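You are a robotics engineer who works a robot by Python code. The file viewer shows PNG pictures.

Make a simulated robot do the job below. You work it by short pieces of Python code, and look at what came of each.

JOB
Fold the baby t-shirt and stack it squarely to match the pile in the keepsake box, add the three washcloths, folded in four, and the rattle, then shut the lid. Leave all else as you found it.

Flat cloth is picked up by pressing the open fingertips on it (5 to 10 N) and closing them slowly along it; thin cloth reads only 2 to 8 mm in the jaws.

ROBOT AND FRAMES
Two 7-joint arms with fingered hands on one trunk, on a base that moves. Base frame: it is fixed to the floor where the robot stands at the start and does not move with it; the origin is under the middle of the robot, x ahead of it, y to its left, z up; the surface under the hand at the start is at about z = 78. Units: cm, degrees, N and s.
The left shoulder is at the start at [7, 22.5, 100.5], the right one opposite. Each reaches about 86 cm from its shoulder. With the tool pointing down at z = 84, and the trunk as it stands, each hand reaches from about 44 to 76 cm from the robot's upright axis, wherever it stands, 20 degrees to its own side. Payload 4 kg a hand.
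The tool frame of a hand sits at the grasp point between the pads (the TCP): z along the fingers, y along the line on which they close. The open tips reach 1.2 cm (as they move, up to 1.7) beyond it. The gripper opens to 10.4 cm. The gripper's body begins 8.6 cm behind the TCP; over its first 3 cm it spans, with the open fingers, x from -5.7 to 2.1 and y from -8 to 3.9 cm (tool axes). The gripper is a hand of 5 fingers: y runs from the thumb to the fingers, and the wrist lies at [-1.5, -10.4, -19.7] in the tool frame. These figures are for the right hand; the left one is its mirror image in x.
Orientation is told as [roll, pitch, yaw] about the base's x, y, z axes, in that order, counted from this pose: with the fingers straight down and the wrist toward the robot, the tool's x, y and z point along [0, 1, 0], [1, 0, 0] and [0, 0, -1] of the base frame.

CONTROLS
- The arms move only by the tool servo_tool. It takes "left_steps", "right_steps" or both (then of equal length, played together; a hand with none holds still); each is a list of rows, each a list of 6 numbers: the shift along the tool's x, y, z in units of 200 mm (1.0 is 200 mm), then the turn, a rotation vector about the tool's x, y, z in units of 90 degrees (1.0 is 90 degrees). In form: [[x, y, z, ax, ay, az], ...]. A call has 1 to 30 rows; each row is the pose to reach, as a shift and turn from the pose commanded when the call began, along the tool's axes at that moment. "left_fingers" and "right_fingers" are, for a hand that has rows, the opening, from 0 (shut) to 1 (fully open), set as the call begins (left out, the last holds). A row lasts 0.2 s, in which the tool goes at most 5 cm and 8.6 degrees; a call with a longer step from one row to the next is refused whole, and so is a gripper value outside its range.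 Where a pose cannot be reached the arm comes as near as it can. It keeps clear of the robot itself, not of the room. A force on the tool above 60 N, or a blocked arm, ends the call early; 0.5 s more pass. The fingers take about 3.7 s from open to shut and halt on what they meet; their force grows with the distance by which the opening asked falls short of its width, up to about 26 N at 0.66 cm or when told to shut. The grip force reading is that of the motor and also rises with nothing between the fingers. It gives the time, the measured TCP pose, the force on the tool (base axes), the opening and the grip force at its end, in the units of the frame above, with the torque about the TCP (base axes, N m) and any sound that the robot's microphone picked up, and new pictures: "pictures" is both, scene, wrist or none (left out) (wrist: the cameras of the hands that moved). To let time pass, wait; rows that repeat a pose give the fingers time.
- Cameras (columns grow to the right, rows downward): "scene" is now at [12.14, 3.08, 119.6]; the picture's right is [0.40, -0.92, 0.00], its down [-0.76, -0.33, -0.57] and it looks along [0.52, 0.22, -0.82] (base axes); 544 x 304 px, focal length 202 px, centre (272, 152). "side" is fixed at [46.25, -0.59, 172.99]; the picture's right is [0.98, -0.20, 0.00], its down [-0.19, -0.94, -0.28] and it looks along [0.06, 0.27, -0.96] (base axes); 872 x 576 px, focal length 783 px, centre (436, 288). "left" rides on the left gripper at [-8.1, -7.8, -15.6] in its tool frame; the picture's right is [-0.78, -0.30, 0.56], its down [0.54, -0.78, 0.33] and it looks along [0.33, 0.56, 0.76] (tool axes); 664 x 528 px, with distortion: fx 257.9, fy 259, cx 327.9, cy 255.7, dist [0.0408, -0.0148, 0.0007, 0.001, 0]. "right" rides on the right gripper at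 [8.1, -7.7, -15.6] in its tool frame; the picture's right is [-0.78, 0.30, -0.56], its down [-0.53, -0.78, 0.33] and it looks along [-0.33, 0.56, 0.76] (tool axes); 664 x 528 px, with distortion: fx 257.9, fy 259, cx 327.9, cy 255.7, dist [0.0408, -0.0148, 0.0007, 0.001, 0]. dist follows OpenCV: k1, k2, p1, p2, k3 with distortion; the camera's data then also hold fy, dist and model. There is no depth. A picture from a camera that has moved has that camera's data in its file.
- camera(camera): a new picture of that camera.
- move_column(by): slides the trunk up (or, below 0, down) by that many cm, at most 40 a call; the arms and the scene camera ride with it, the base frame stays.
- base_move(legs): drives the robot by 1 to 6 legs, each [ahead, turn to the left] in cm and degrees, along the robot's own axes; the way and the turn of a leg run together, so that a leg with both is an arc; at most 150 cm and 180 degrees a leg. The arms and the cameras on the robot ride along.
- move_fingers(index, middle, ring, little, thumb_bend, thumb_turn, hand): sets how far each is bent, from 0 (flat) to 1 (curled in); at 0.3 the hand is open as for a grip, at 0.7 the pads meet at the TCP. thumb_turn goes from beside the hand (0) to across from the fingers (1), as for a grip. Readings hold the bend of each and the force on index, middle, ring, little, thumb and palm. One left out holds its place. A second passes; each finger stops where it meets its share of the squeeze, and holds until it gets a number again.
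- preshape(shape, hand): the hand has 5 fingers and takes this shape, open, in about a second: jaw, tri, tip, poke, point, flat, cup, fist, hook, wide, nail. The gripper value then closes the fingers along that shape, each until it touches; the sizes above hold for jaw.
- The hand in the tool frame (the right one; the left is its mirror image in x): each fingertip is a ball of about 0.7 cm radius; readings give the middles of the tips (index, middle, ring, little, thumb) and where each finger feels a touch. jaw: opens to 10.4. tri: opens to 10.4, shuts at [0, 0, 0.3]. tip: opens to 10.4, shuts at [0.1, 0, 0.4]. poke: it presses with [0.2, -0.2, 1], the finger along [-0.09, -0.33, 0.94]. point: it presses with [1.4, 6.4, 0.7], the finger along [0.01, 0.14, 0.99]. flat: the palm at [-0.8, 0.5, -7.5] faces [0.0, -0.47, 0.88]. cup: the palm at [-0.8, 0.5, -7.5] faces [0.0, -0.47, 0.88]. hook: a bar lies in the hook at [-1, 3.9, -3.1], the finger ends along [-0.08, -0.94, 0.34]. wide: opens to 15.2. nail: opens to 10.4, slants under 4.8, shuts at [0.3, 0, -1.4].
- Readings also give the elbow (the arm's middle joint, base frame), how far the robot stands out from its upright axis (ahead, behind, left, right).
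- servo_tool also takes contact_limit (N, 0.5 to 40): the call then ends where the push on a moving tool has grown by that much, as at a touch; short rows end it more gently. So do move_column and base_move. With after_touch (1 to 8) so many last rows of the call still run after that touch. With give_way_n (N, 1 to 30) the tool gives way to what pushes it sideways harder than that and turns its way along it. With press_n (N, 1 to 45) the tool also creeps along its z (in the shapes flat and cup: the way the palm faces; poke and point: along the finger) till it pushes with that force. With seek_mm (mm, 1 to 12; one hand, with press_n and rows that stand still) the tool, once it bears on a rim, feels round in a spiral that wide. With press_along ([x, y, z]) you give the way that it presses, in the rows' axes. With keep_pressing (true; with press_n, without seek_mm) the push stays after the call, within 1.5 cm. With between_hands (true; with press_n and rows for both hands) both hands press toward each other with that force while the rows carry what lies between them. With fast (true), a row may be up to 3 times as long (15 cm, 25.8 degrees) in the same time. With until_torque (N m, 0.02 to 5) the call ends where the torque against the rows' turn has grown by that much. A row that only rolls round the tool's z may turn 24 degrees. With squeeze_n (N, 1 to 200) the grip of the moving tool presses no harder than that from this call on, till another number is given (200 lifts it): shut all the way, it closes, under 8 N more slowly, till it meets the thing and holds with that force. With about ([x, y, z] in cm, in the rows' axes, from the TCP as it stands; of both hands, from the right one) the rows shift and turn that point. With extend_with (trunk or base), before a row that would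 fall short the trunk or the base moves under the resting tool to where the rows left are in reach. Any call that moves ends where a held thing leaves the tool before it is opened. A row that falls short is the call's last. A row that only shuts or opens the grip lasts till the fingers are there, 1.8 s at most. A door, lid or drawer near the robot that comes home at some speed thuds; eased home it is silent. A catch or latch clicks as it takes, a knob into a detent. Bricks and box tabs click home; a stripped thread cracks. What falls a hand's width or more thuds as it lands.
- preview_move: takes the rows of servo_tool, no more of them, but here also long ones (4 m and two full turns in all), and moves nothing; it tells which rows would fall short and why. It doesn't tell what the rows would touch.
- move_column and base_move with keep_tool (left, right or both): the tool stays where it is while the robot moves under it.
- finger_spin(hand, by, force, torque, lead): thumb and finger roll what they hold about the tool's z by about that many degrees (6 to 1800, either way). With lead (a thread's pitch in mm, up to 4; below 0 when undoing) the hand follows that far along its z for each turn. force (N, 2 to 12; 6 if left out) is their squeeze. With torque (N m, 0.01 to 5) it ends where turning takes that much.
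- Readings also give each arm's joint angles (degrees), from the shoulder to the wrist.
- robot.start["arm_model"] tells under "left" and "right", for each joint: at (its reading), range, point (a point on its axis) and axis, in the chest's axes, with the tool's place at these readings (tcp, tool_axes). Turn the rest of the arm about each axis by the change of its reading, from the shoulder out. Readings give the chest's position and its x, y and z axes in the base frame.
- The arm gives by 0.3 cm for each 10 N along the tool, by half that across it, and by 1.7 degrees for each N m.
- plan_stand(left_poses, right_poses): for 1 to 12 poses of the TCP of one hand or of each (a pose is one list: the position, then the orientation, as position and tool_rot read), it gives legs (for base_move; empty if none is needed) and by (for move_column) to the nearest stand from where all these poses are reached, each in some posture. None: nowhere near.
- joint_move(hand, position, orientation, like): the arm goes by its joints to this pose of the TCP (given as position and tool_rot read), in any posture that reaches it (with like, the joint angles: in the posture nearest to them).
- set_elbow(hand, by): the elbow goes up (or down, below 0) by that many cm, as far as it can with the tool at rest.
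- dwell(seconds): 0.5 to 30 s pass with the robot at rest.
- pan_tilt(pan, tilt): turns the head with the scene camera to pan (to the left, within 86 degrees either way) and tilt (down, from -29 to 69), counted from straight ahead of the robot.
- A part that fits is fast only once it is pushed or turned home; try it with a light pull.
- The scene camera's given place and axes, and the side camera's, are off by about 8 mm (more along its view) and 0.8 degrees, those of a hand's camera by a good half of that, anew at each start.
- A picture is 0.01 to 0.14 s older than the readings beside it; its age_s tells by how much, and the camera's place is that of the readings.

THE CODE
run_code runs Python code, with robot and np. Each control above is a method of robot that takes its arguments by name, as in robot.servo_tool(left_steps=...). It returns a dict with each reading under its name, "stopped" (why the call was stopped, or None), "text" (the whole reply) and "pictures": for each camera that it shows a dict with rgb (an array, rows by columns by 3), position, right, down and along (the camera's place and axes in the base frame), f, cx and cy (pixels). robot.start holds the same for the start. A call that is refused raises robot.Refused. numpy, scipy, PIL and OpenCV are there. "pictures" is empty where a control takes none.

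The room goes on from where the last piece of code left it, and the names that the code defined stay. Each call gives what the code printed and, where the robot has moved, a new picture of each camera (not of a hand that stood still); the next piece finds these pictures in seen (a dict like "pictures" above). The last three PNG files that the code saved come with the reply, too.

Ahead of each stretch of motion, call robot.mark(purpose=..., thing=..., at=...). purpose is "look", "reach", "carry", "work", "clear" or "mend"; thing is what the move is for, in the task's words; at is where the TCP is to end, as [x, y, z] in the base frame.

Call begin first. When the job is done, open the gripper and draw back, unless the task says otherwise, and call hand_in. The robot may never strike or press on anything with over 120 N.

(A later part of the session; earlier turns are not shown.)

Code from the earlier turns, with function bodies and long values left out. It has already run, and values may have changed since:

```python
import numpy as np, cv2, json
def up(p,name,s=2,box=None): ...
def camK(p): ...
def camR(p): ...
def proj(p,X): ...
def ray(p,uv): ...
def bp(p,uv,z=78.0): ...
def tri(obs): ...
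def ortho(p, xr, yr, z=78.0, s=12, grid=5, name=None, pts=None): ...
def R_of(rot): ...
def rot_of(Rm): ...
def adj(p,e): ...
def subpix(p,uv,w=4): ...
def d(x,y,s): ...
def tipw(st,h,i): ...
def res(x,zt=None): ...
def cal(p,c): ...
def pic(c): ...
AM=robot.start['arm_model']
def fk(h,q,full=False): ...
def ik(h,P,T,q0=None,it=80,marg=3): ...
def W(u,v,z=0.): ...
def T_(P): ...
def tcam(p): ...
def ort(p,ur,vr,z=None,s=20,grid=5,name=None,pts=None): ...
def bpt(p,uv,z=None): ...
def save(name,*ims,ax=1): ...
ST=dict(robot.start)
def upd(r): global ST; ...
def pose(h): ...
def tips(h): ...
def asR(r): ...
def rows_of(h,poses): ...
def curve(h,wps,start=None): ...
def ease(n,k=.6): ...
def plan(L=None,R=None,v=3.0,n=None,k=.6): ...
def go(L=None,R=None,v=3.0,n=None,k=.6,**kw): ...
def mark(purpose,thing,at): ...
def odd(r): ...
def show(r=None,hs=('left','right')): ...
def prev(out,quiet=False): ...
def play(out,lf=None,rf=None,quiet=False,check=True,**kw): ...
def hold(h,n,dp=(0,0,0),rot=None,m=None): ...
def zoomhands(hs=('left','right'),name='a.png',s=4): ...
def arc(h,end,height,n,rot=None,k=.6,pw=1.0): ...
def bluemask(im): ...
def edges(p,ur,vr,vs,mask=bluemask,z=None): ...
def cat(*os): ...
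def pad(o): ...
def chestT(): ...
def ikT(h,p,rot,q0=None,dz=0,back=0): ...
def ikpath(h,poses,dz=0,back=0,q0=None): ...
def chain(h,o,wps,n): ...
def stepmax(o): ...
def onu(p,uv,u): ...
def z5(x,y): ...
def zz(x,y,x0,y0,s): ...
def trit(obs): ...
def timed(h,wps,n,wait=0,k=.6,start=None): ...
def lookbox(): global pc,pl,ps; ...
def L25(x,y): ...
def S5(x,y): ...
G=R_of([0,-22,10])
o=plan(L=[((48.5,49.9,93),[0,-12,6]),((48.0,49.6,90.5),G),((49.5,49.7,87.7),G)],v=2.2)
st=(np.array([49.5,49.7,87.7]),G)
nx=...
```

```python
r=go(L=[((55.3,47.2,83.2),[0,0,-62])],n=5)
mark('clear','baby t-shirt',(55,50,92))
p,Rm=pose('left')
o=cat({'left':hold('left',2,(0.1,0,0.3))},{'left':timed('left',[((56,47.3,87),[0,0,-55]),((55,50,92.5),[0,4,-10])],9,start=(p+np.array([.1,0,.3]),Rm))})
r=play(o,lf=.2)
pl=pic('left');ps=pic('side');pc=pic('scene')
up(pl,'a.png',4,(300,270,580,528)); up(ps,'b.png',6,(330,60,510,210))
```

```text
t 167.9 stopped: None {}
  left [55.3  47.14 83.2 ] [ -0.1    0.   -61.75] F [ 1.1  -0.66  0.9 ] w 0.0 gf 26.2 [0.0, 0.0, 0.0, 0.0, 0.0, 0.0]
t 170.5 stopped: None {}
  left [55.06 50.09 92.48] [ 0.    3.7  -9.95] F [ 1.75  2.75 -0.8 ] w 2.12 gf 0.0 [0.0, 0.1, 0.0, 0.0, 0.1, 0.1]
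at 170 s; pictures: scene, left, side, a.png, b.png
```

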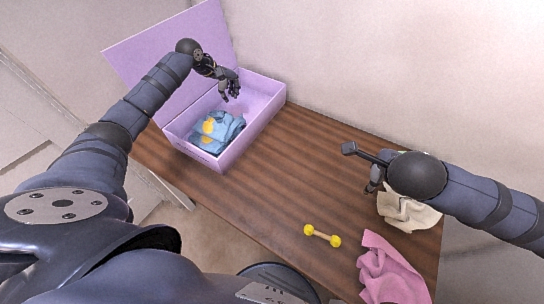

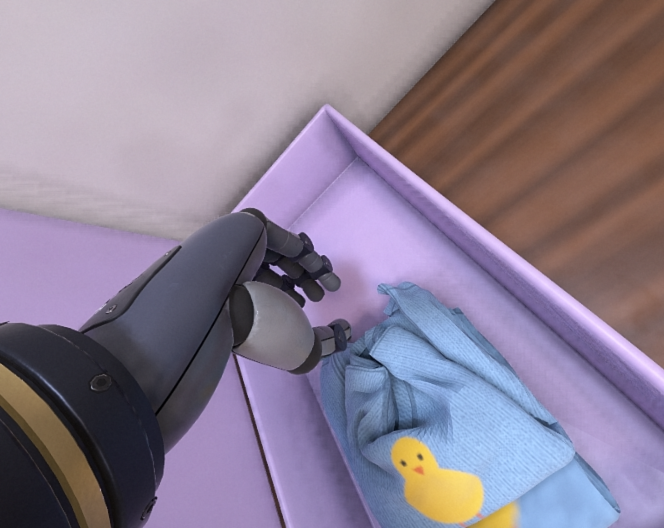

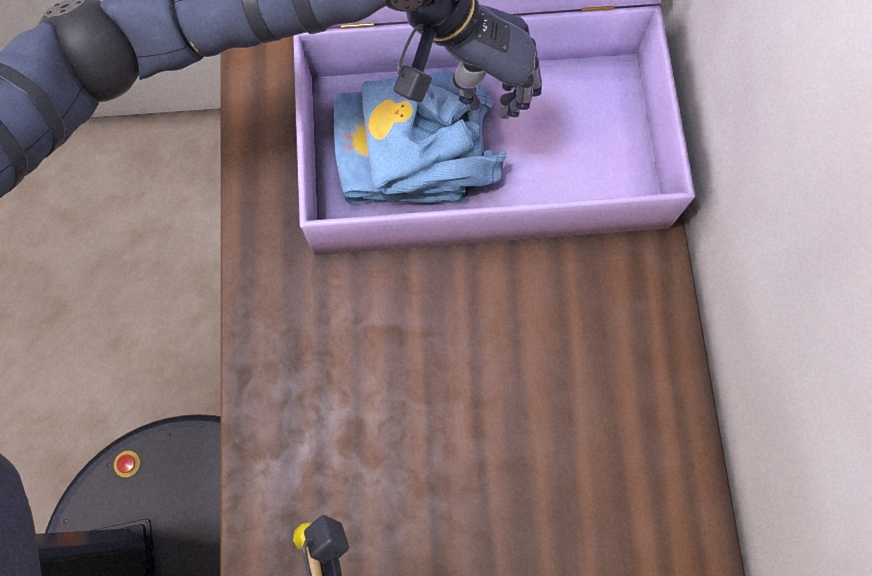

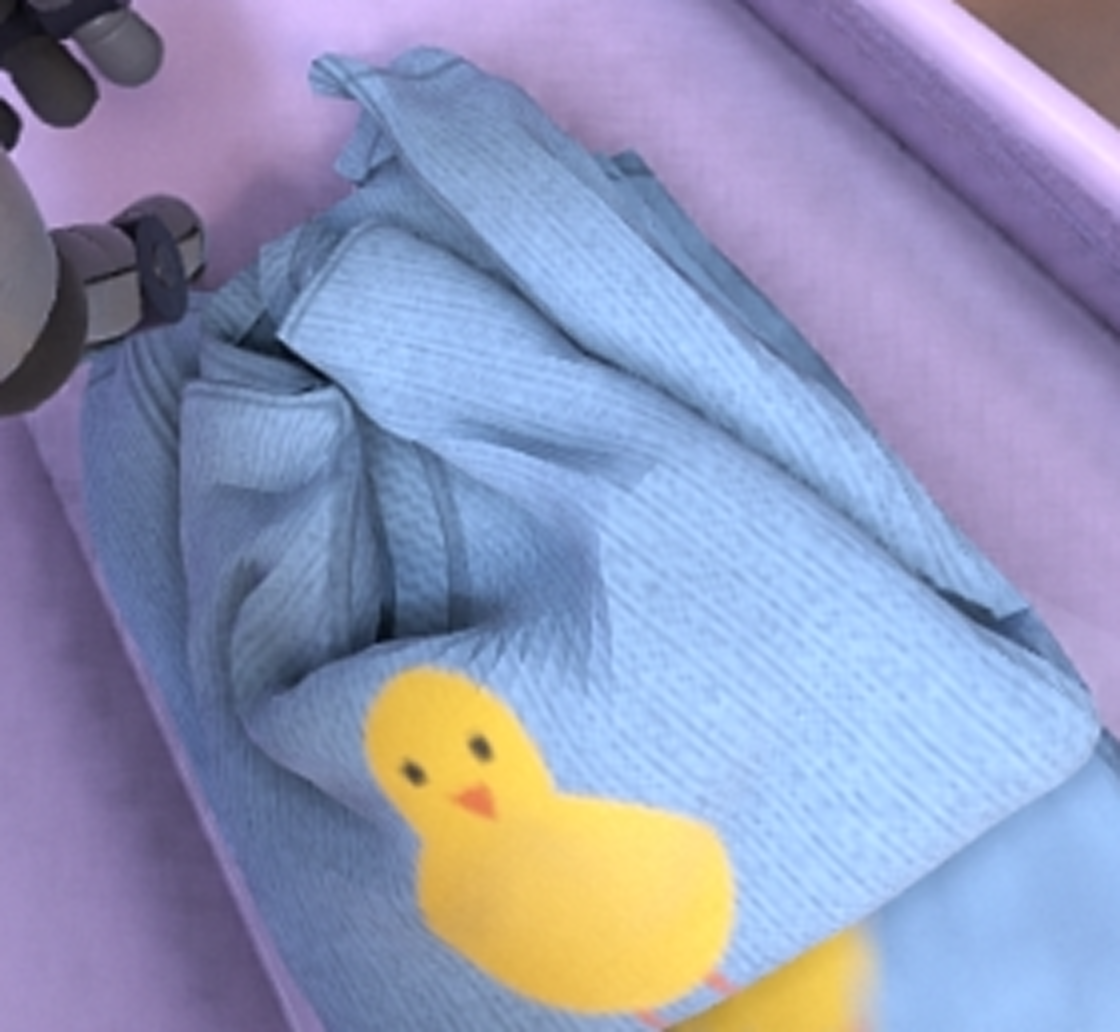

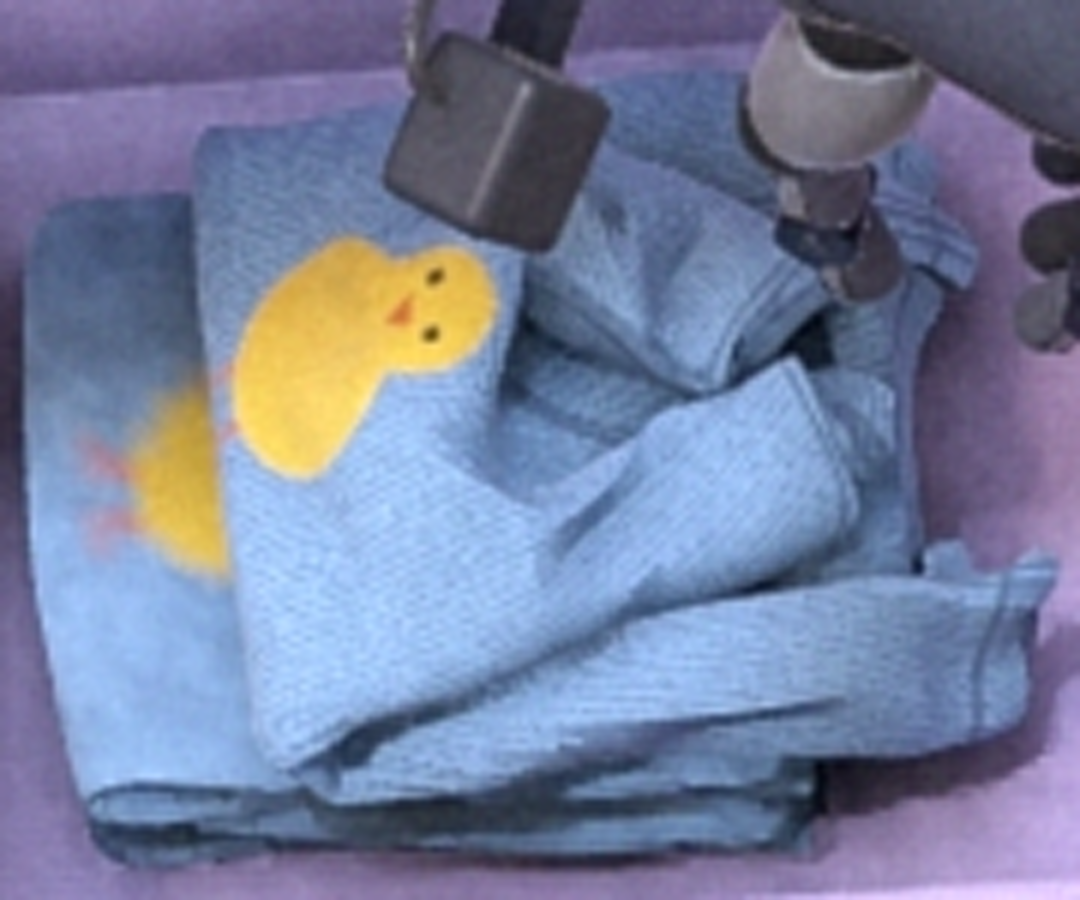

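```python
A=lambda x,y: zz(x,y,300,270,4); B=lambda x,y: zz(x,y,330,60,6)
for n,a,b in [('R tip',A(281,338),B(795,360)),('R outer',A(372,228),B(855,520)),('R ridge end',A(415,440),B(650,420)),('R ridge 2',A(590,505),B(530,505)),('L tip',A(347,398),B(715,390)),('L outer',A(185,388),B(815,268)),('beak',A(478,800),B(402,312)),('fold R',A(1100,740),B(275,765)),('hem tip',A(315,68),B(1052,565)),('collar band',A(425,540),B(580,395))]:
    print(n,trit([(pl,a),(ps,b)]))
```

```text
R tip (array([52.34, 52.36, 84.98]), [[-0.4, -0.0], [-0.1, 0.2]])
R outer (array([53.43, 49.54, 83.18]), [[-0.0, 0.0], [0.0, -0.0]])
R ridge end (array([49.13, 50.6 , 86.19]), [[-0.9, -0.8], [-0.6, 0.2]])
R ridge 2 (array([46.68, 48.12, 87.75]), [[0.5, 0.9], [0.4, -0.0]])
L tip (array([50.59, 51.78, 84.99]), [[-0.8, -0.4], [-0.4, 0.3]])
L outer (array([53.22, 56.01, 82.66]), [[2.0, -0.4], [0.4, -1.7]])
beak (array([44.37, 52.3 , 88.23]), [[-0.1, 0.6], [0.2, 0.2]])
fold R (array([40.96, 44.59, 84.13]), [[-0.9, -2.5], [-0.9, -0.5]])
hem tip (array([57.5 , 48.31, 83.03]), [[0.4, 0.1], [0.2, -0.3]])
collar band (array([47.76, 51.94, 84.96]), [[-0.8, -1.3], [-0.8, 0.0]])
at 170 s; pictures: none, as the robot has not moved
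```

```python
import inspect
lookbox()
```

```text
at 170 s; pictures: a.png, b.png
```

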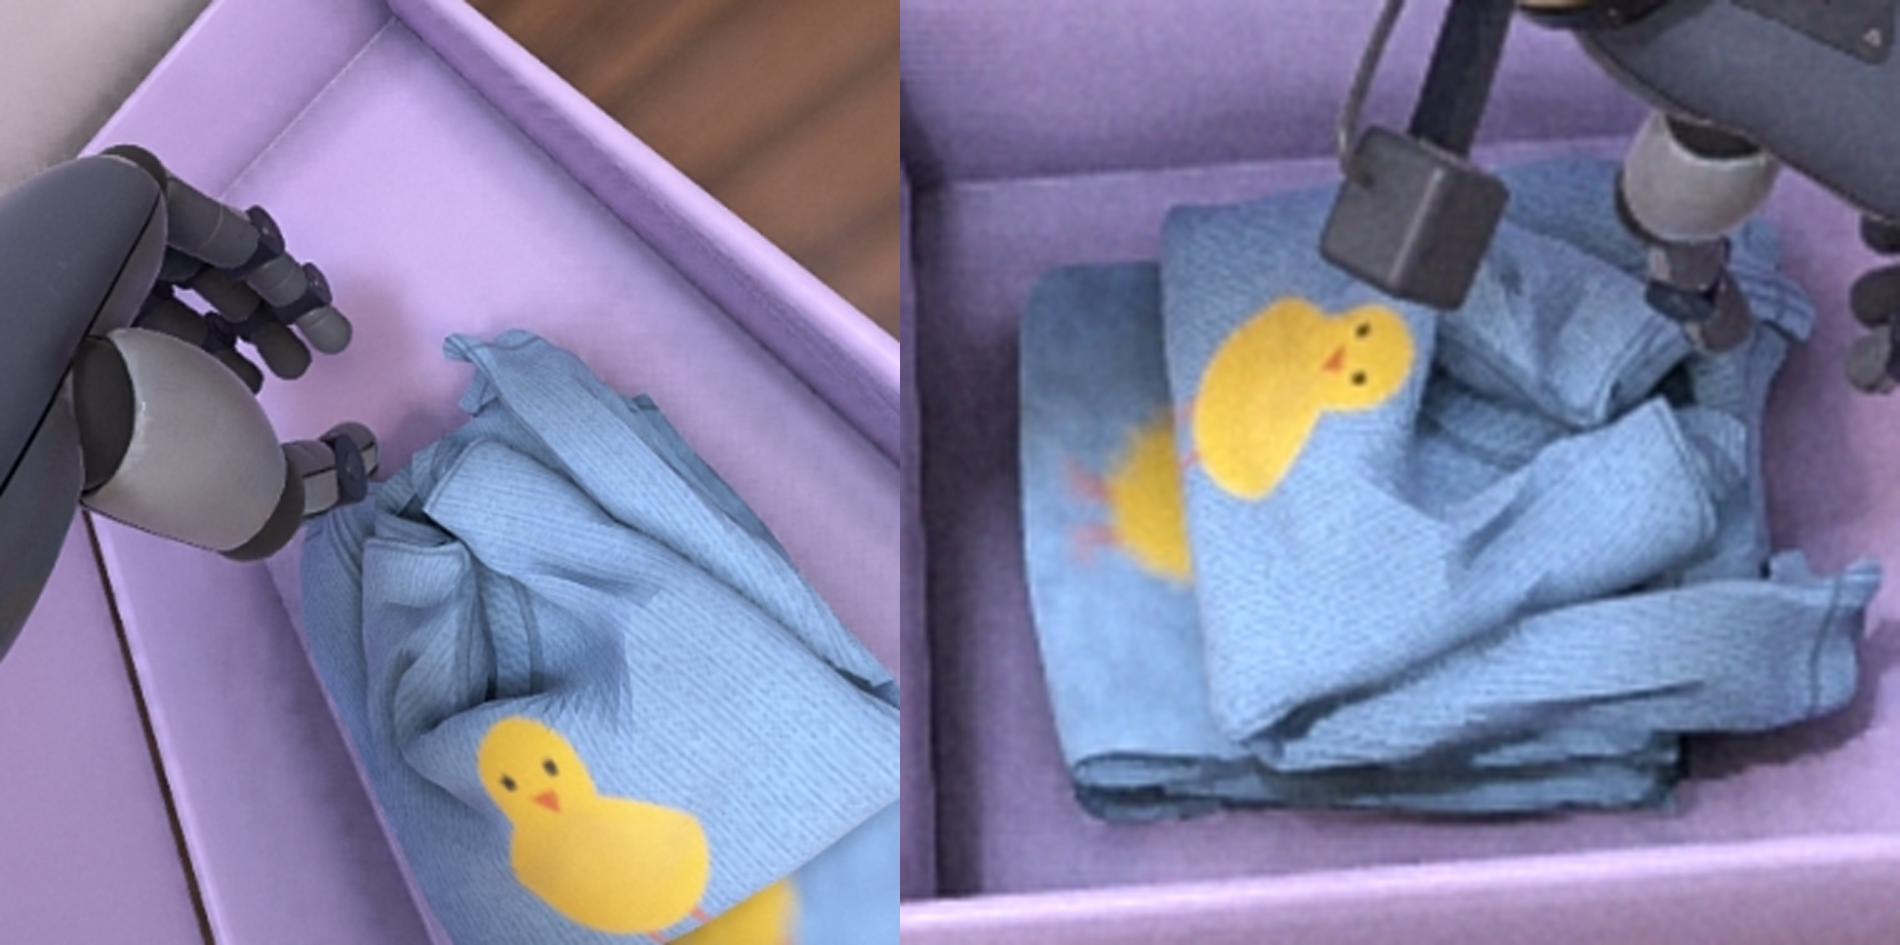

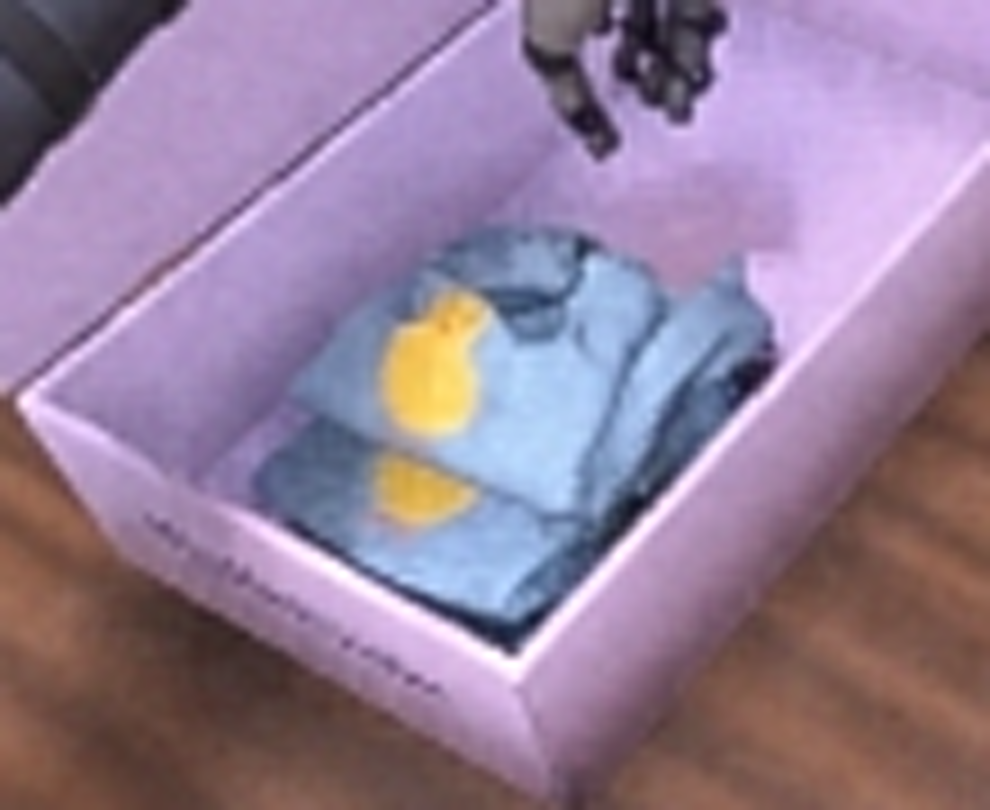

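```python
ps=pic('side'); pl=pic('left'); pc=pic('scene'); pr=pic('right')
up(ps,'a.png',2)
up(pl,'b.png',2)
up(pc,'c.png',3)
show()
```

```text
  left [55.06 50.09 92.48] [ 0.    3.7  -9.95] F [ 1.75  2.75 -0.8 ] w 2.12 gf 0.0 [0.0, 0.1, 0.0, 0.0, 0.1, 0.1]
  right [46.08 -4.   95.84] [0.4  0.1  0.05] F [-0.26  1.18 -0.8 ] w 6.41 gf 0.0 [0.0, 0.0, 0.1, 0.0, 0.0, 0.0]
at 170 s; pictures: a.png, b.png, c.png
```

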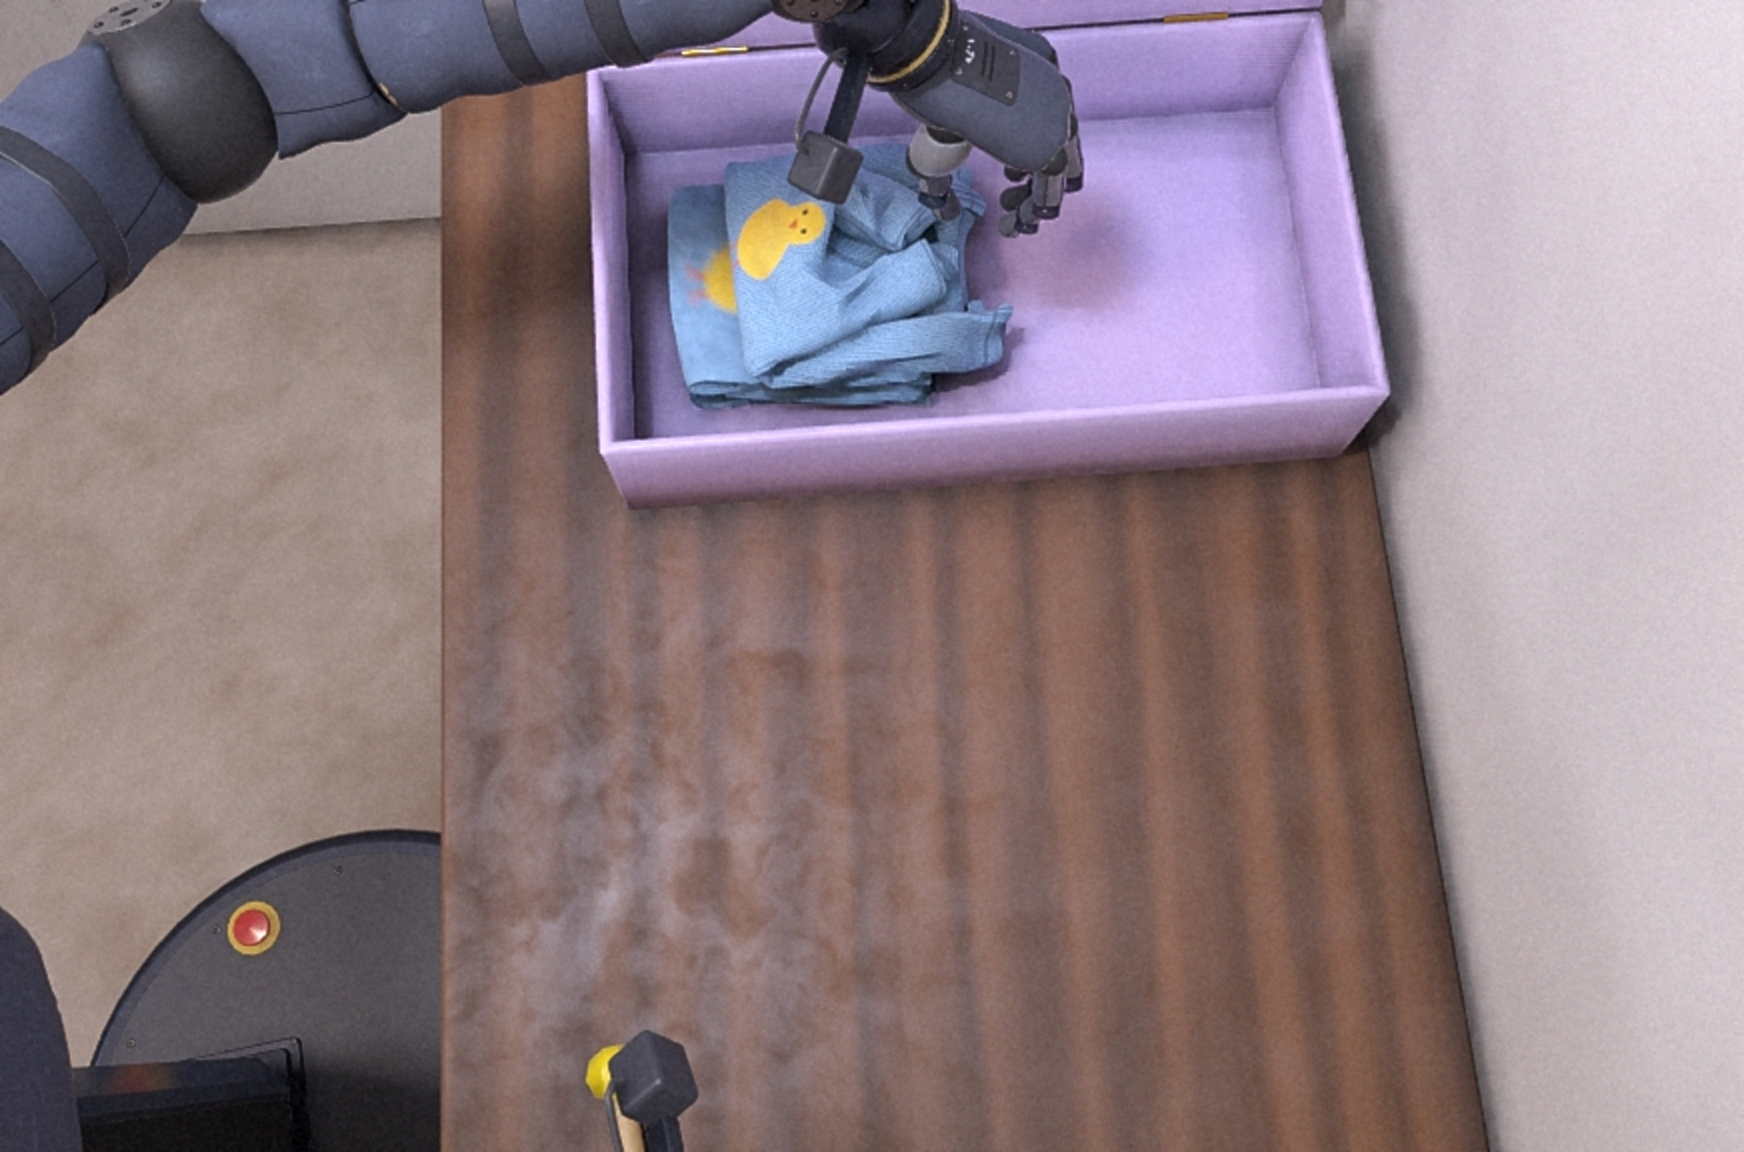

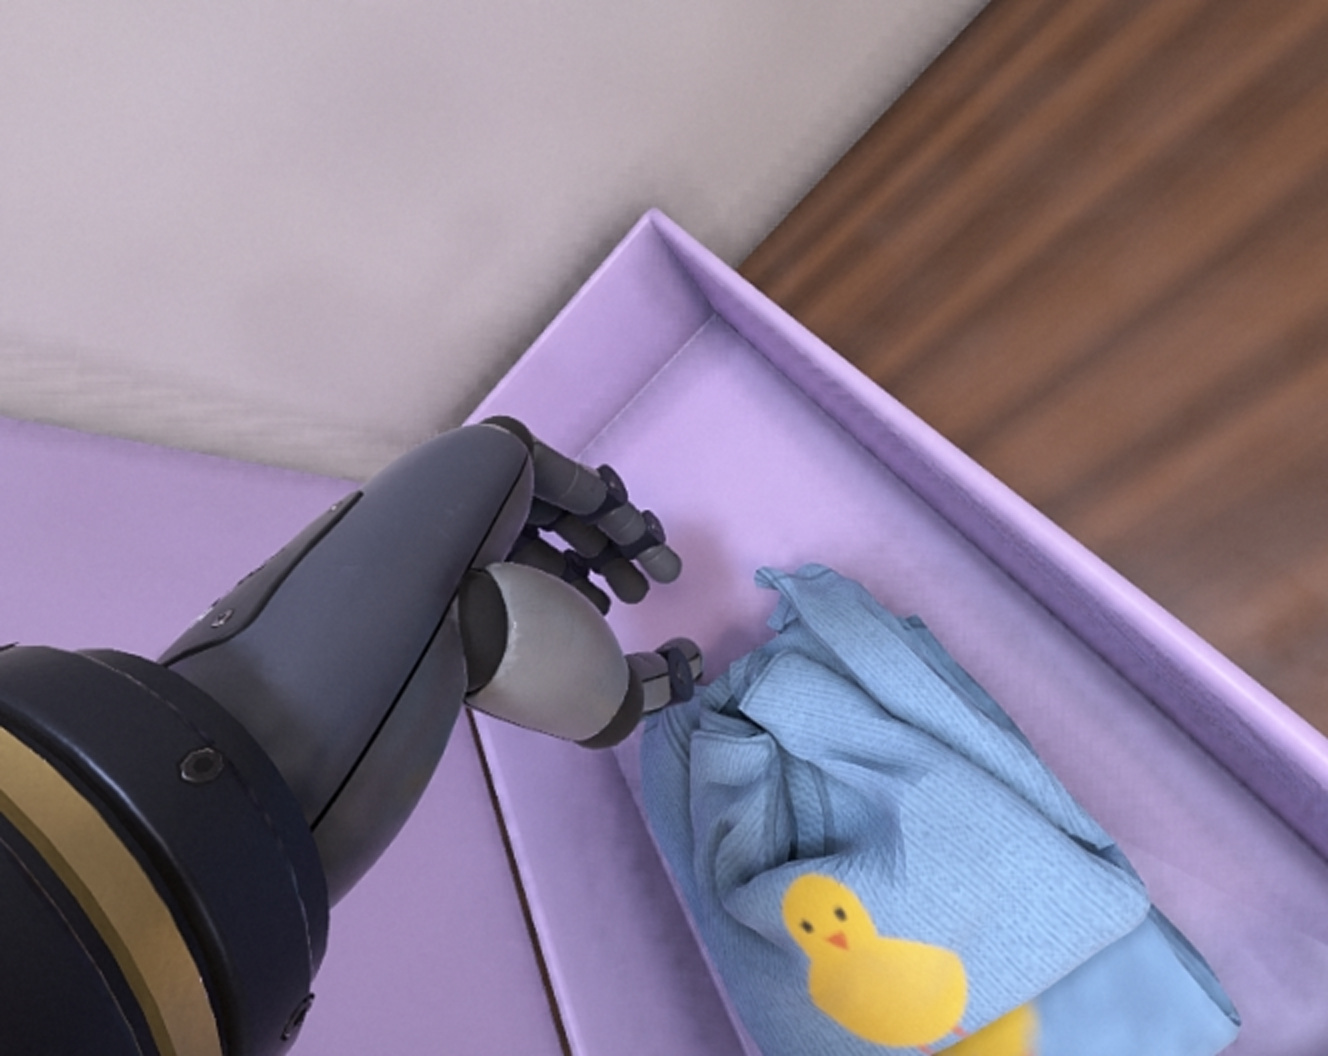

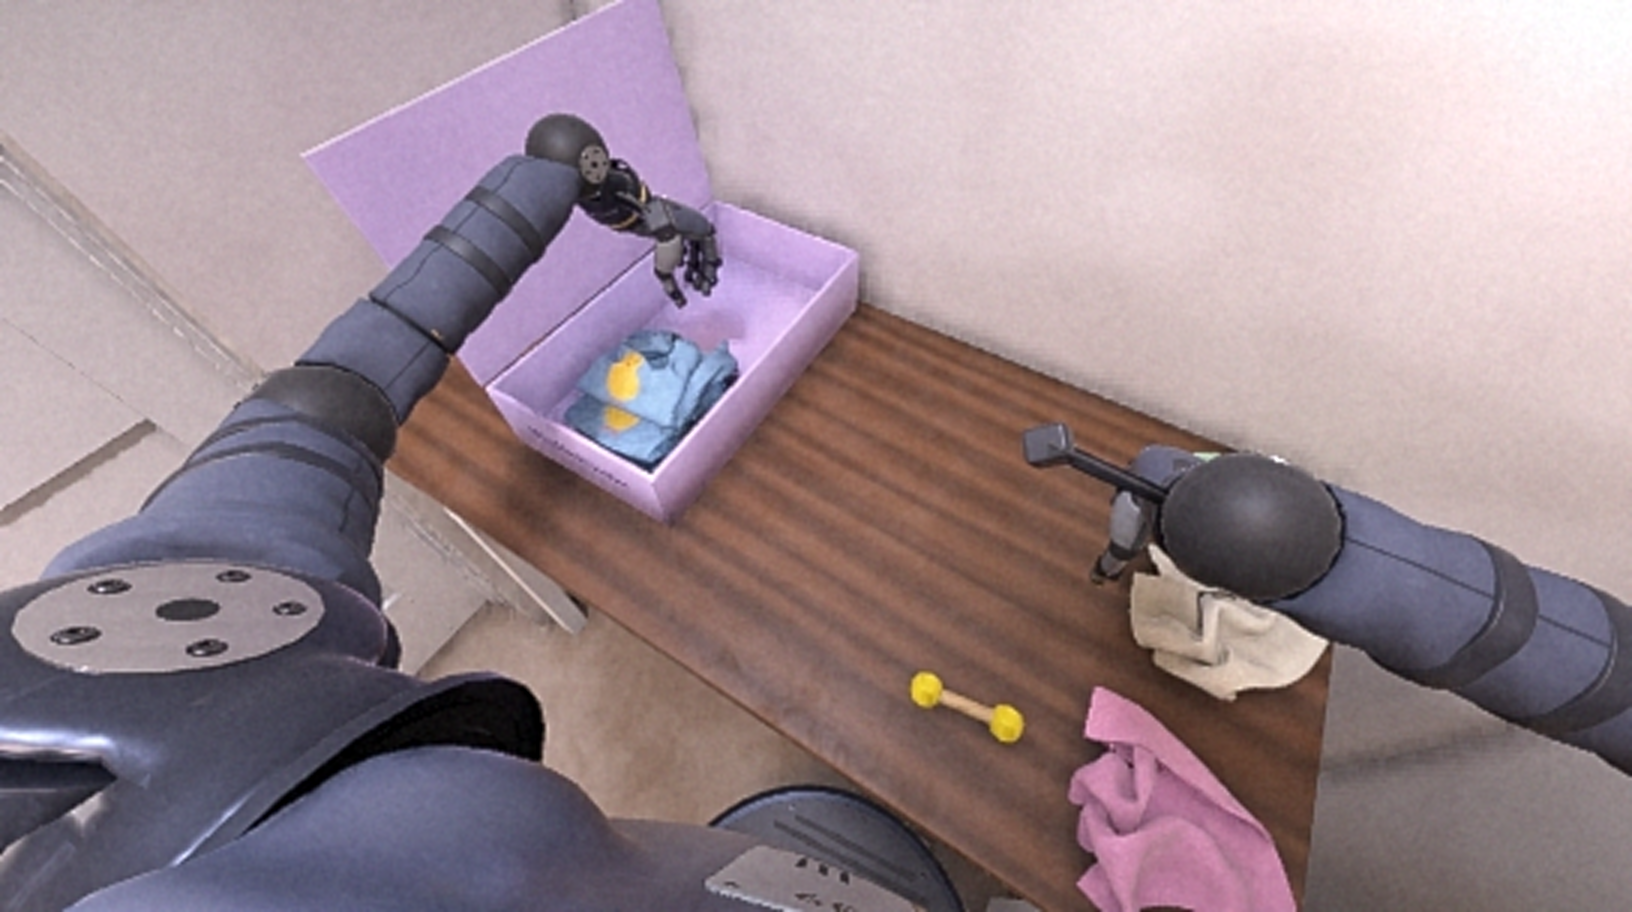

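```python
def avgpic(c,n=4):
    ps_=[pic(c) for _ in range(n)]
    p=dict(ps_[-1]); p['rgb']=np.mean([q['rgb'].astype(float) for q in ps_],0).astype(np.uint8); return p
pl=avgpic('left'); ps=avgpic('side')
def enh(im,s,g=1.0):
    im=cv2.resize(im,None,fx=s,fy=s,interpolation=cv2.INTER_LANCZOS4).astype(float)
    im=255*(im/255)**g
    return im.clip(0,255).astype(np.uint8)
save('a.png',enh(pl['rgb'][270:528,310:630],5,0.85))
save('b.png',enh(ps['rgb'][60:215,325:520],8,0.85))
```

```text
at 170 s; pictures: a.png, b.png
```

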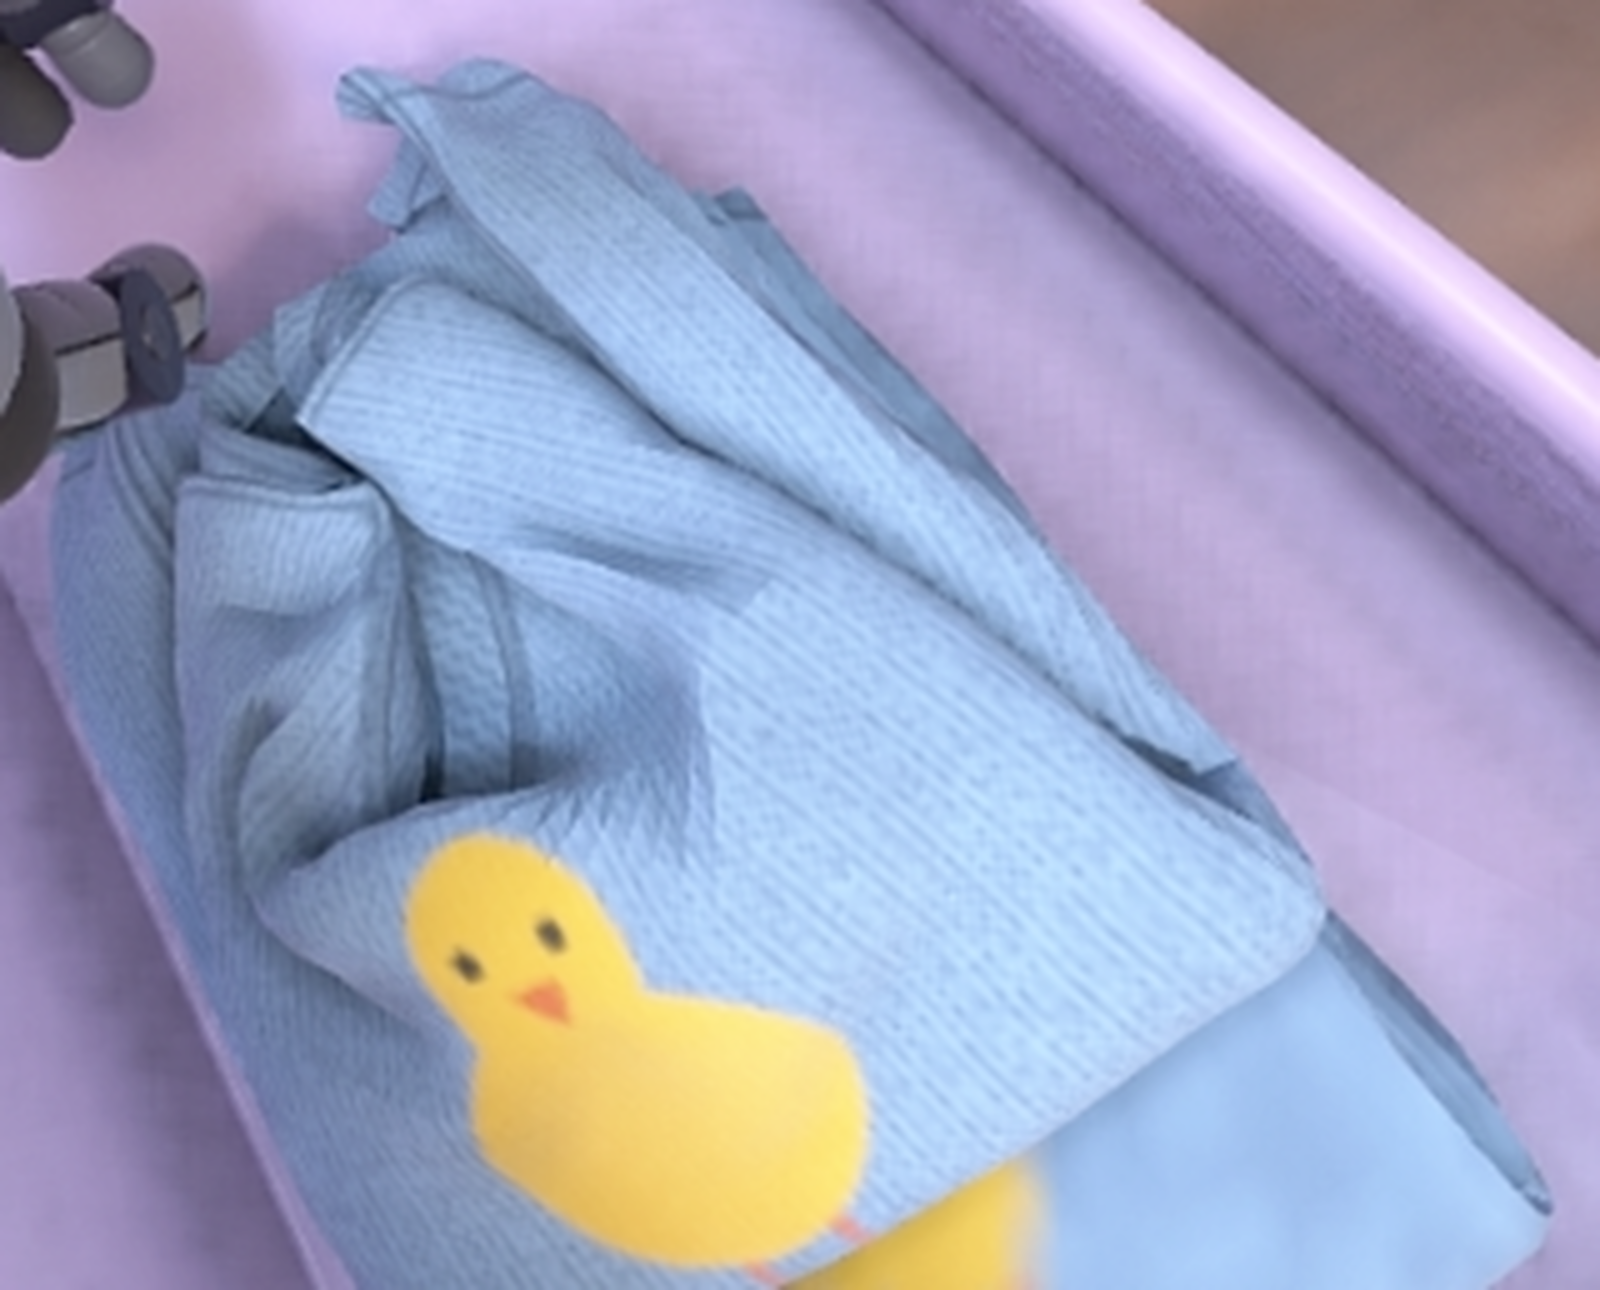

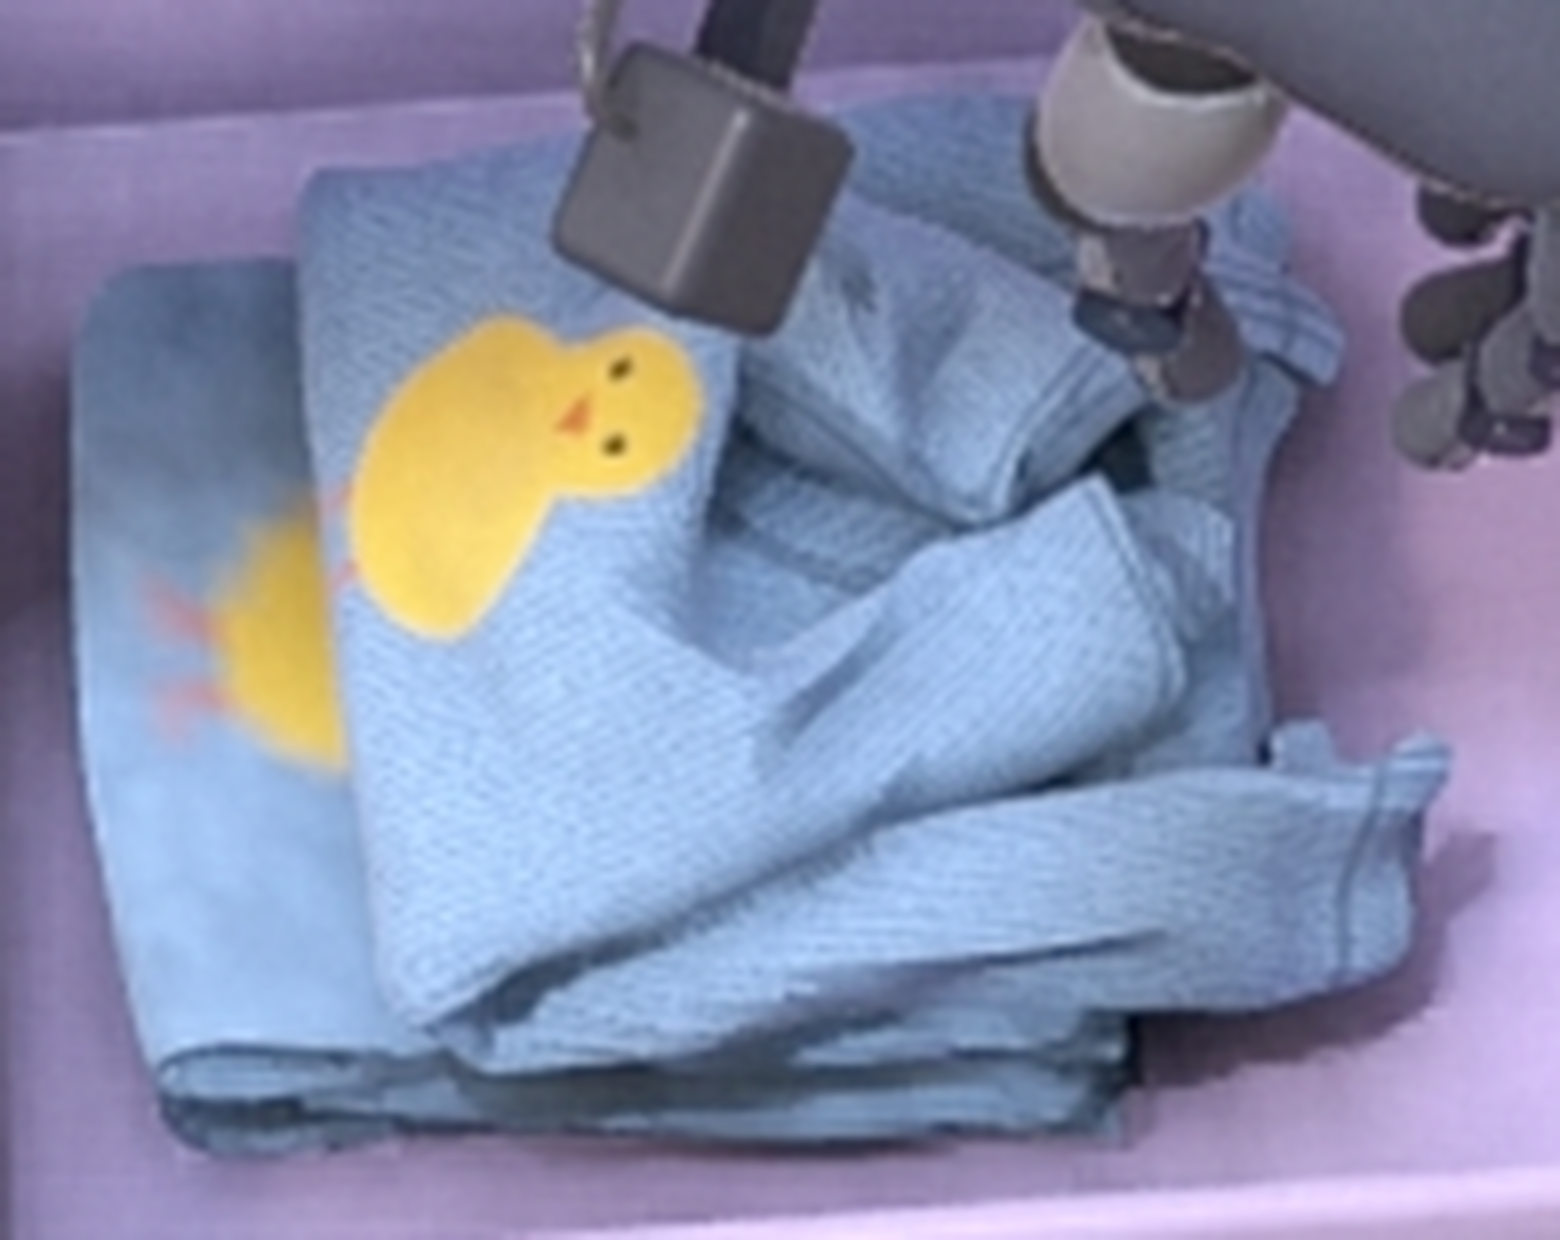

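```python
def LA(x,y): return (pl,zz(x,y,310,270,5))
def SB(x,y): return (ps,zz(x,y,325,60,8))
for nm,a,b in [('rtip',(300,420),(1100,478)),('rout',(420,282),(1180,700)),('under corner',(275,310),(1228,512)),('ridge',(470,552),(945,545)),
               ('ltip',(385,490),(990,520)),('lout',(182,485),(1110,330)),('hem r tip',(340,85),(1448,745)),('hem r low',(385,228),(1275,735)),('rfold',(1320,905),(415,1025)),('rfold low',(1235,762),(485,1072)),
               ('beak',(545,1000),(575,418)),('eye',(550,935),(613,445)),('collar seam',(485,565),(855,592)),('flapmid',(685,445),(990,790))]:
    print(nm,trit([LA(*a),SB(*b)]))
print(tips('left'))
print(ST['left'].keys() if isinstance(ST.get('left'),dict) else type(ST))
```

```text
rtip (array([52.32, 52.24, 85.28]), [[-0.3, -0.0], [-0.1, 0.2]])
rout (array([53.42, 49.43, 83.2 ]), [[-0.0, 0.0], [0.0, -0.0]])
under corner (array([54.27, 51.71, 84.85]), [[-0.6, -0.0], [-0.2, 0.4]])
ridge (array([49.4 , 50.59, 86.44]), [[-4.2, -4.2], [-3.2, 1.0]])
ltip (array([50.52, 51.38, 85.8 ]), [[-0.4, -0.2], [-0.2, 0.2]])
lout (array([52.76, 55.09, 84.85]), [[0.3, -0.0], [0.1, -0.3]])
hem r tip (array([57.56, 48.39, 83.09]), [[0.0, 0.0], [0.0, -0.1]])
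hem r low (array([55.15, 49.78, 81.17]), [[1.1, 0.3], [0.6, -0.7]])
rfold (array([41.1 , 44.49, 84.11]), [[-0.8, -1.9], [-0.7, -0.4]])
rfold low (array([42.17, 44.21, 82.63]), [[0.2, 0.5], [0.2, 0.0]])
beak (array([44.34, 52.5 , 87.84]), [[-0.1, 0.4], [0.1, 0.1]])
eye (array([44.89, 51.87, 88.1 ]), [[-0.0, 0.3], [0.1, 0.0]])
collar seam (array([48.63, 50.77, 85.11]), [[2.3, 2.3], [1.7, -0.6]])
flapmid (array([49.42, 47.04, 85.32]), [[-7.9, -9.1], [-6.5, 0.9]])
[[56.72 49.25 92.01]
 [57.02 50.83 91.95]
 [57.35 52.59 92.31]
 [57.88 54.02 93.51]
 [53.22 50.33 92.3 ]]
<class 'dict'>
at 170 s; pictures: none, as the robot has not moved
```

```python
for P in [(1265,600),(1270,720),(1290,400)]:
    print(bpt(ps,zz(*P,325,60,8),82.0))
o=plan(L=[((55.2,51.3,88.2),[0,24,11]),((54.3,51.2,86.0),[0,28,15]),((53.2,51.0,85.6),[0,28,15])],v=2.0)
print(len(o['left']),prev(o))
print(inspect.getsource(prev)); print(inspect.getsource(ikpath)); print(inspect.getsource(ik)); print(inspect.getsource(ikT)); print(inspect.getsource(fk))
print(ST['left'])
print([(j['at'],j['range']) for j in robot.start['arm_model']['left']['joints']] if 'joints' in robot.start['arm_model']['left'] else robot.start['arm_model']['left'])
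```

```text
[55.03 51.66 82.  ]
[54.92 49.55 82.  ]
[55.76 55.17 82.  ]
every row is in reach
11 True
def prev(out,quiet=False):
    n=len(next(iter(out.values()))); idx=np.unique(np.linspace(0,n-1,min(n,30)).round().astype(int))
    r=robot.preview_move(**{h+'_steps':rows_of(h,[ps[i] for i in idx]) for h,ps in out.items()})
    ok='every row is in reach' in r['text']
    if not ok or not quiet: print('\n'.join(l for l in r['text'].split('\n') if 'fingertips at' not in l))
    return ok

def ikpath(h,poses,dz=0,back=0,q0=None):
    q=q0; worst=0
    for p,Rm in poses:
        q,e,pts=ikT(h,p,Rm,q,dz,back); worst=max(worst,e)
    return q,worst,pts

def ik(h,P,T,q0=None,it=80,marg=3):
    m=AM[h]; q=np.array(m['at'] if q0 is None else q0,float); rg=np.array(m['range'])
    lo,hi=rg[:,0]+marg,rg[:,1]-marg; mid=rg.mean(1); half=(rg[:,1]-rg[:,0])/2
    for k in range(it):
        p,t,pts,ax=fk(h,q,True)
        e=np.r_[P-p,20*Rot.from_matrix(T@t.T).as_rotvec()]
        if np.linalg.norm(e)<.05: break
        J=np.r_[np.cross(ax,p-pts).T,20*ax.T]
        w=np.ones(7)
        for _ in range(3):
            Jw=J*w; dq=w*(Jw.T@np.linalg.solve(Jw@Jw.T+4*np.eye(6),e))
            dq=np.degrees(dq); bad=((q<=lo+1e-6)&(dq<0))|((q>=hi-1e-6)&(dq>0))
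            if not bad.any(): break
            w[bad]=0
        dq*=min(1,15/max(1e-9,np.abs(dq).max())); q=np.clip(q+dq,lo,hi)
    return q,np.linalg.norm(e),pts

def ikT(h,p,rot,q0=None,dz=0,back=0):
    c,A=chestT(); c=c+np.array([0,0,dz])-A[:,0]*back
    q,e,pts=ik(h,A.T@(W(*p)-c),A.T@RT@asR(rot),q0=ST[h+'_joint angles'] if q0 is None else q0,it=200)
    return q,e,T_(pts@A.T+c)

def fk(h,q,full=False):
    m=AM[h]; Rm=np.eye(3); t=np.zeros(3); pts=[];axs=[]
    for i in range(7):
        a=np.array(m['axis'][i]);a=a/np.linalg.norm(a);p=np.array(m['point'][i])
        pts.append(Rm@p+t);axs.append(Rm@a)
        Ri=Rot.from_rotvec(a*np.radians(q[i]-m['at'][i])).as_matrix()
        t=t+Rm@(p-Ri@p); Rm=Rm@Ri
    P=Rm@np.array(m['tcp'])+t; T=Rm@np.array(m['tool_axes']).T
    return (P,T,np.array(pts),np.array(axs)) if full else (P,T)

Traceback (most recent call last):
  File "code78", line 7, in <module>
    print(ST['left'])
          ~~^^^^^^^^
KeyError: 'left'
at 170 s; pictures: scene, side
```

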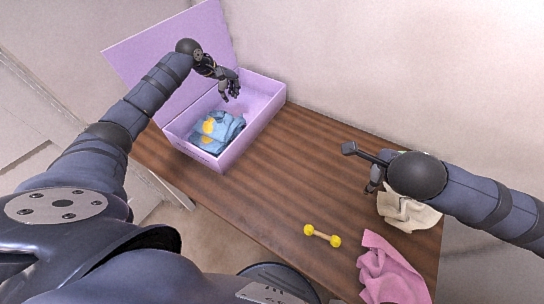

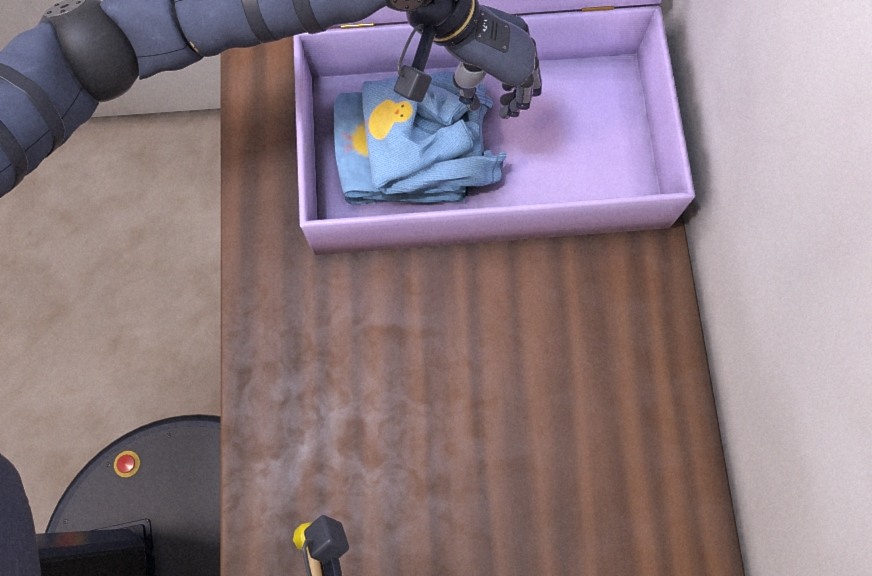

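```python
print(ST['left_joint angles'], AM['left']['range'])
q,e,pts=ikpath('left',o['left']); print(q.round(0),e); print(pts.round(1))
mark('reach','baby t-shirt',(53.4,51.0,85.6))
o=plan(L=[((55.2,51.3,88.2),[0,24,11]),((54.3,51.2,86.0),[0,28,15]),((53.4,51.0,85.6),[0,28,15])],n=9)
r=play(o,lf=0.44)
print(tips('left'))
lookbox()
```

```text
[41.0, 51.6, -26.8, 76.7, 64.4, -69.1, -12.7] [[-66.0, 170.0], [-23.0, 147.0], [-147.0, 147.0], [2.0, 144.0], [-164.0, 164.0], [-115.0, 115.0], [-172.0, 172.0]]
[ 52.  41. -37.  54.  51. -84.   7.] 0.04720159639130974
[[  4.9  16.3 122.5]
 [  4.   23.2 122.5]
 [  9.   30.4 117.8]
 [ 22.4  46.4 107.8]
 [ 32.   49.4 107. ]
 [ 52.9  52.5 107.9]
 [ 53.7  52.7 102.5]]
t 172.7 stopped: None {}
  left [53.26 51.01 85.59] [ 0.3  28.3  15.05] F [ 1.54  2.83 -0.7 ] w 4.44 gf 0.1 [0.0, 0.1, 0.0, 0.0, 0.1, 0.0]
[[55.77 51.08 83.77]
 [55.36 52.67 83.78]
 [54.99 54.37 84.16]
 [55.36 56.   85.21]
 [50.49 50.23 86.84]]
at 173 s; pictures: scene, left, side, a.png, b.png
```

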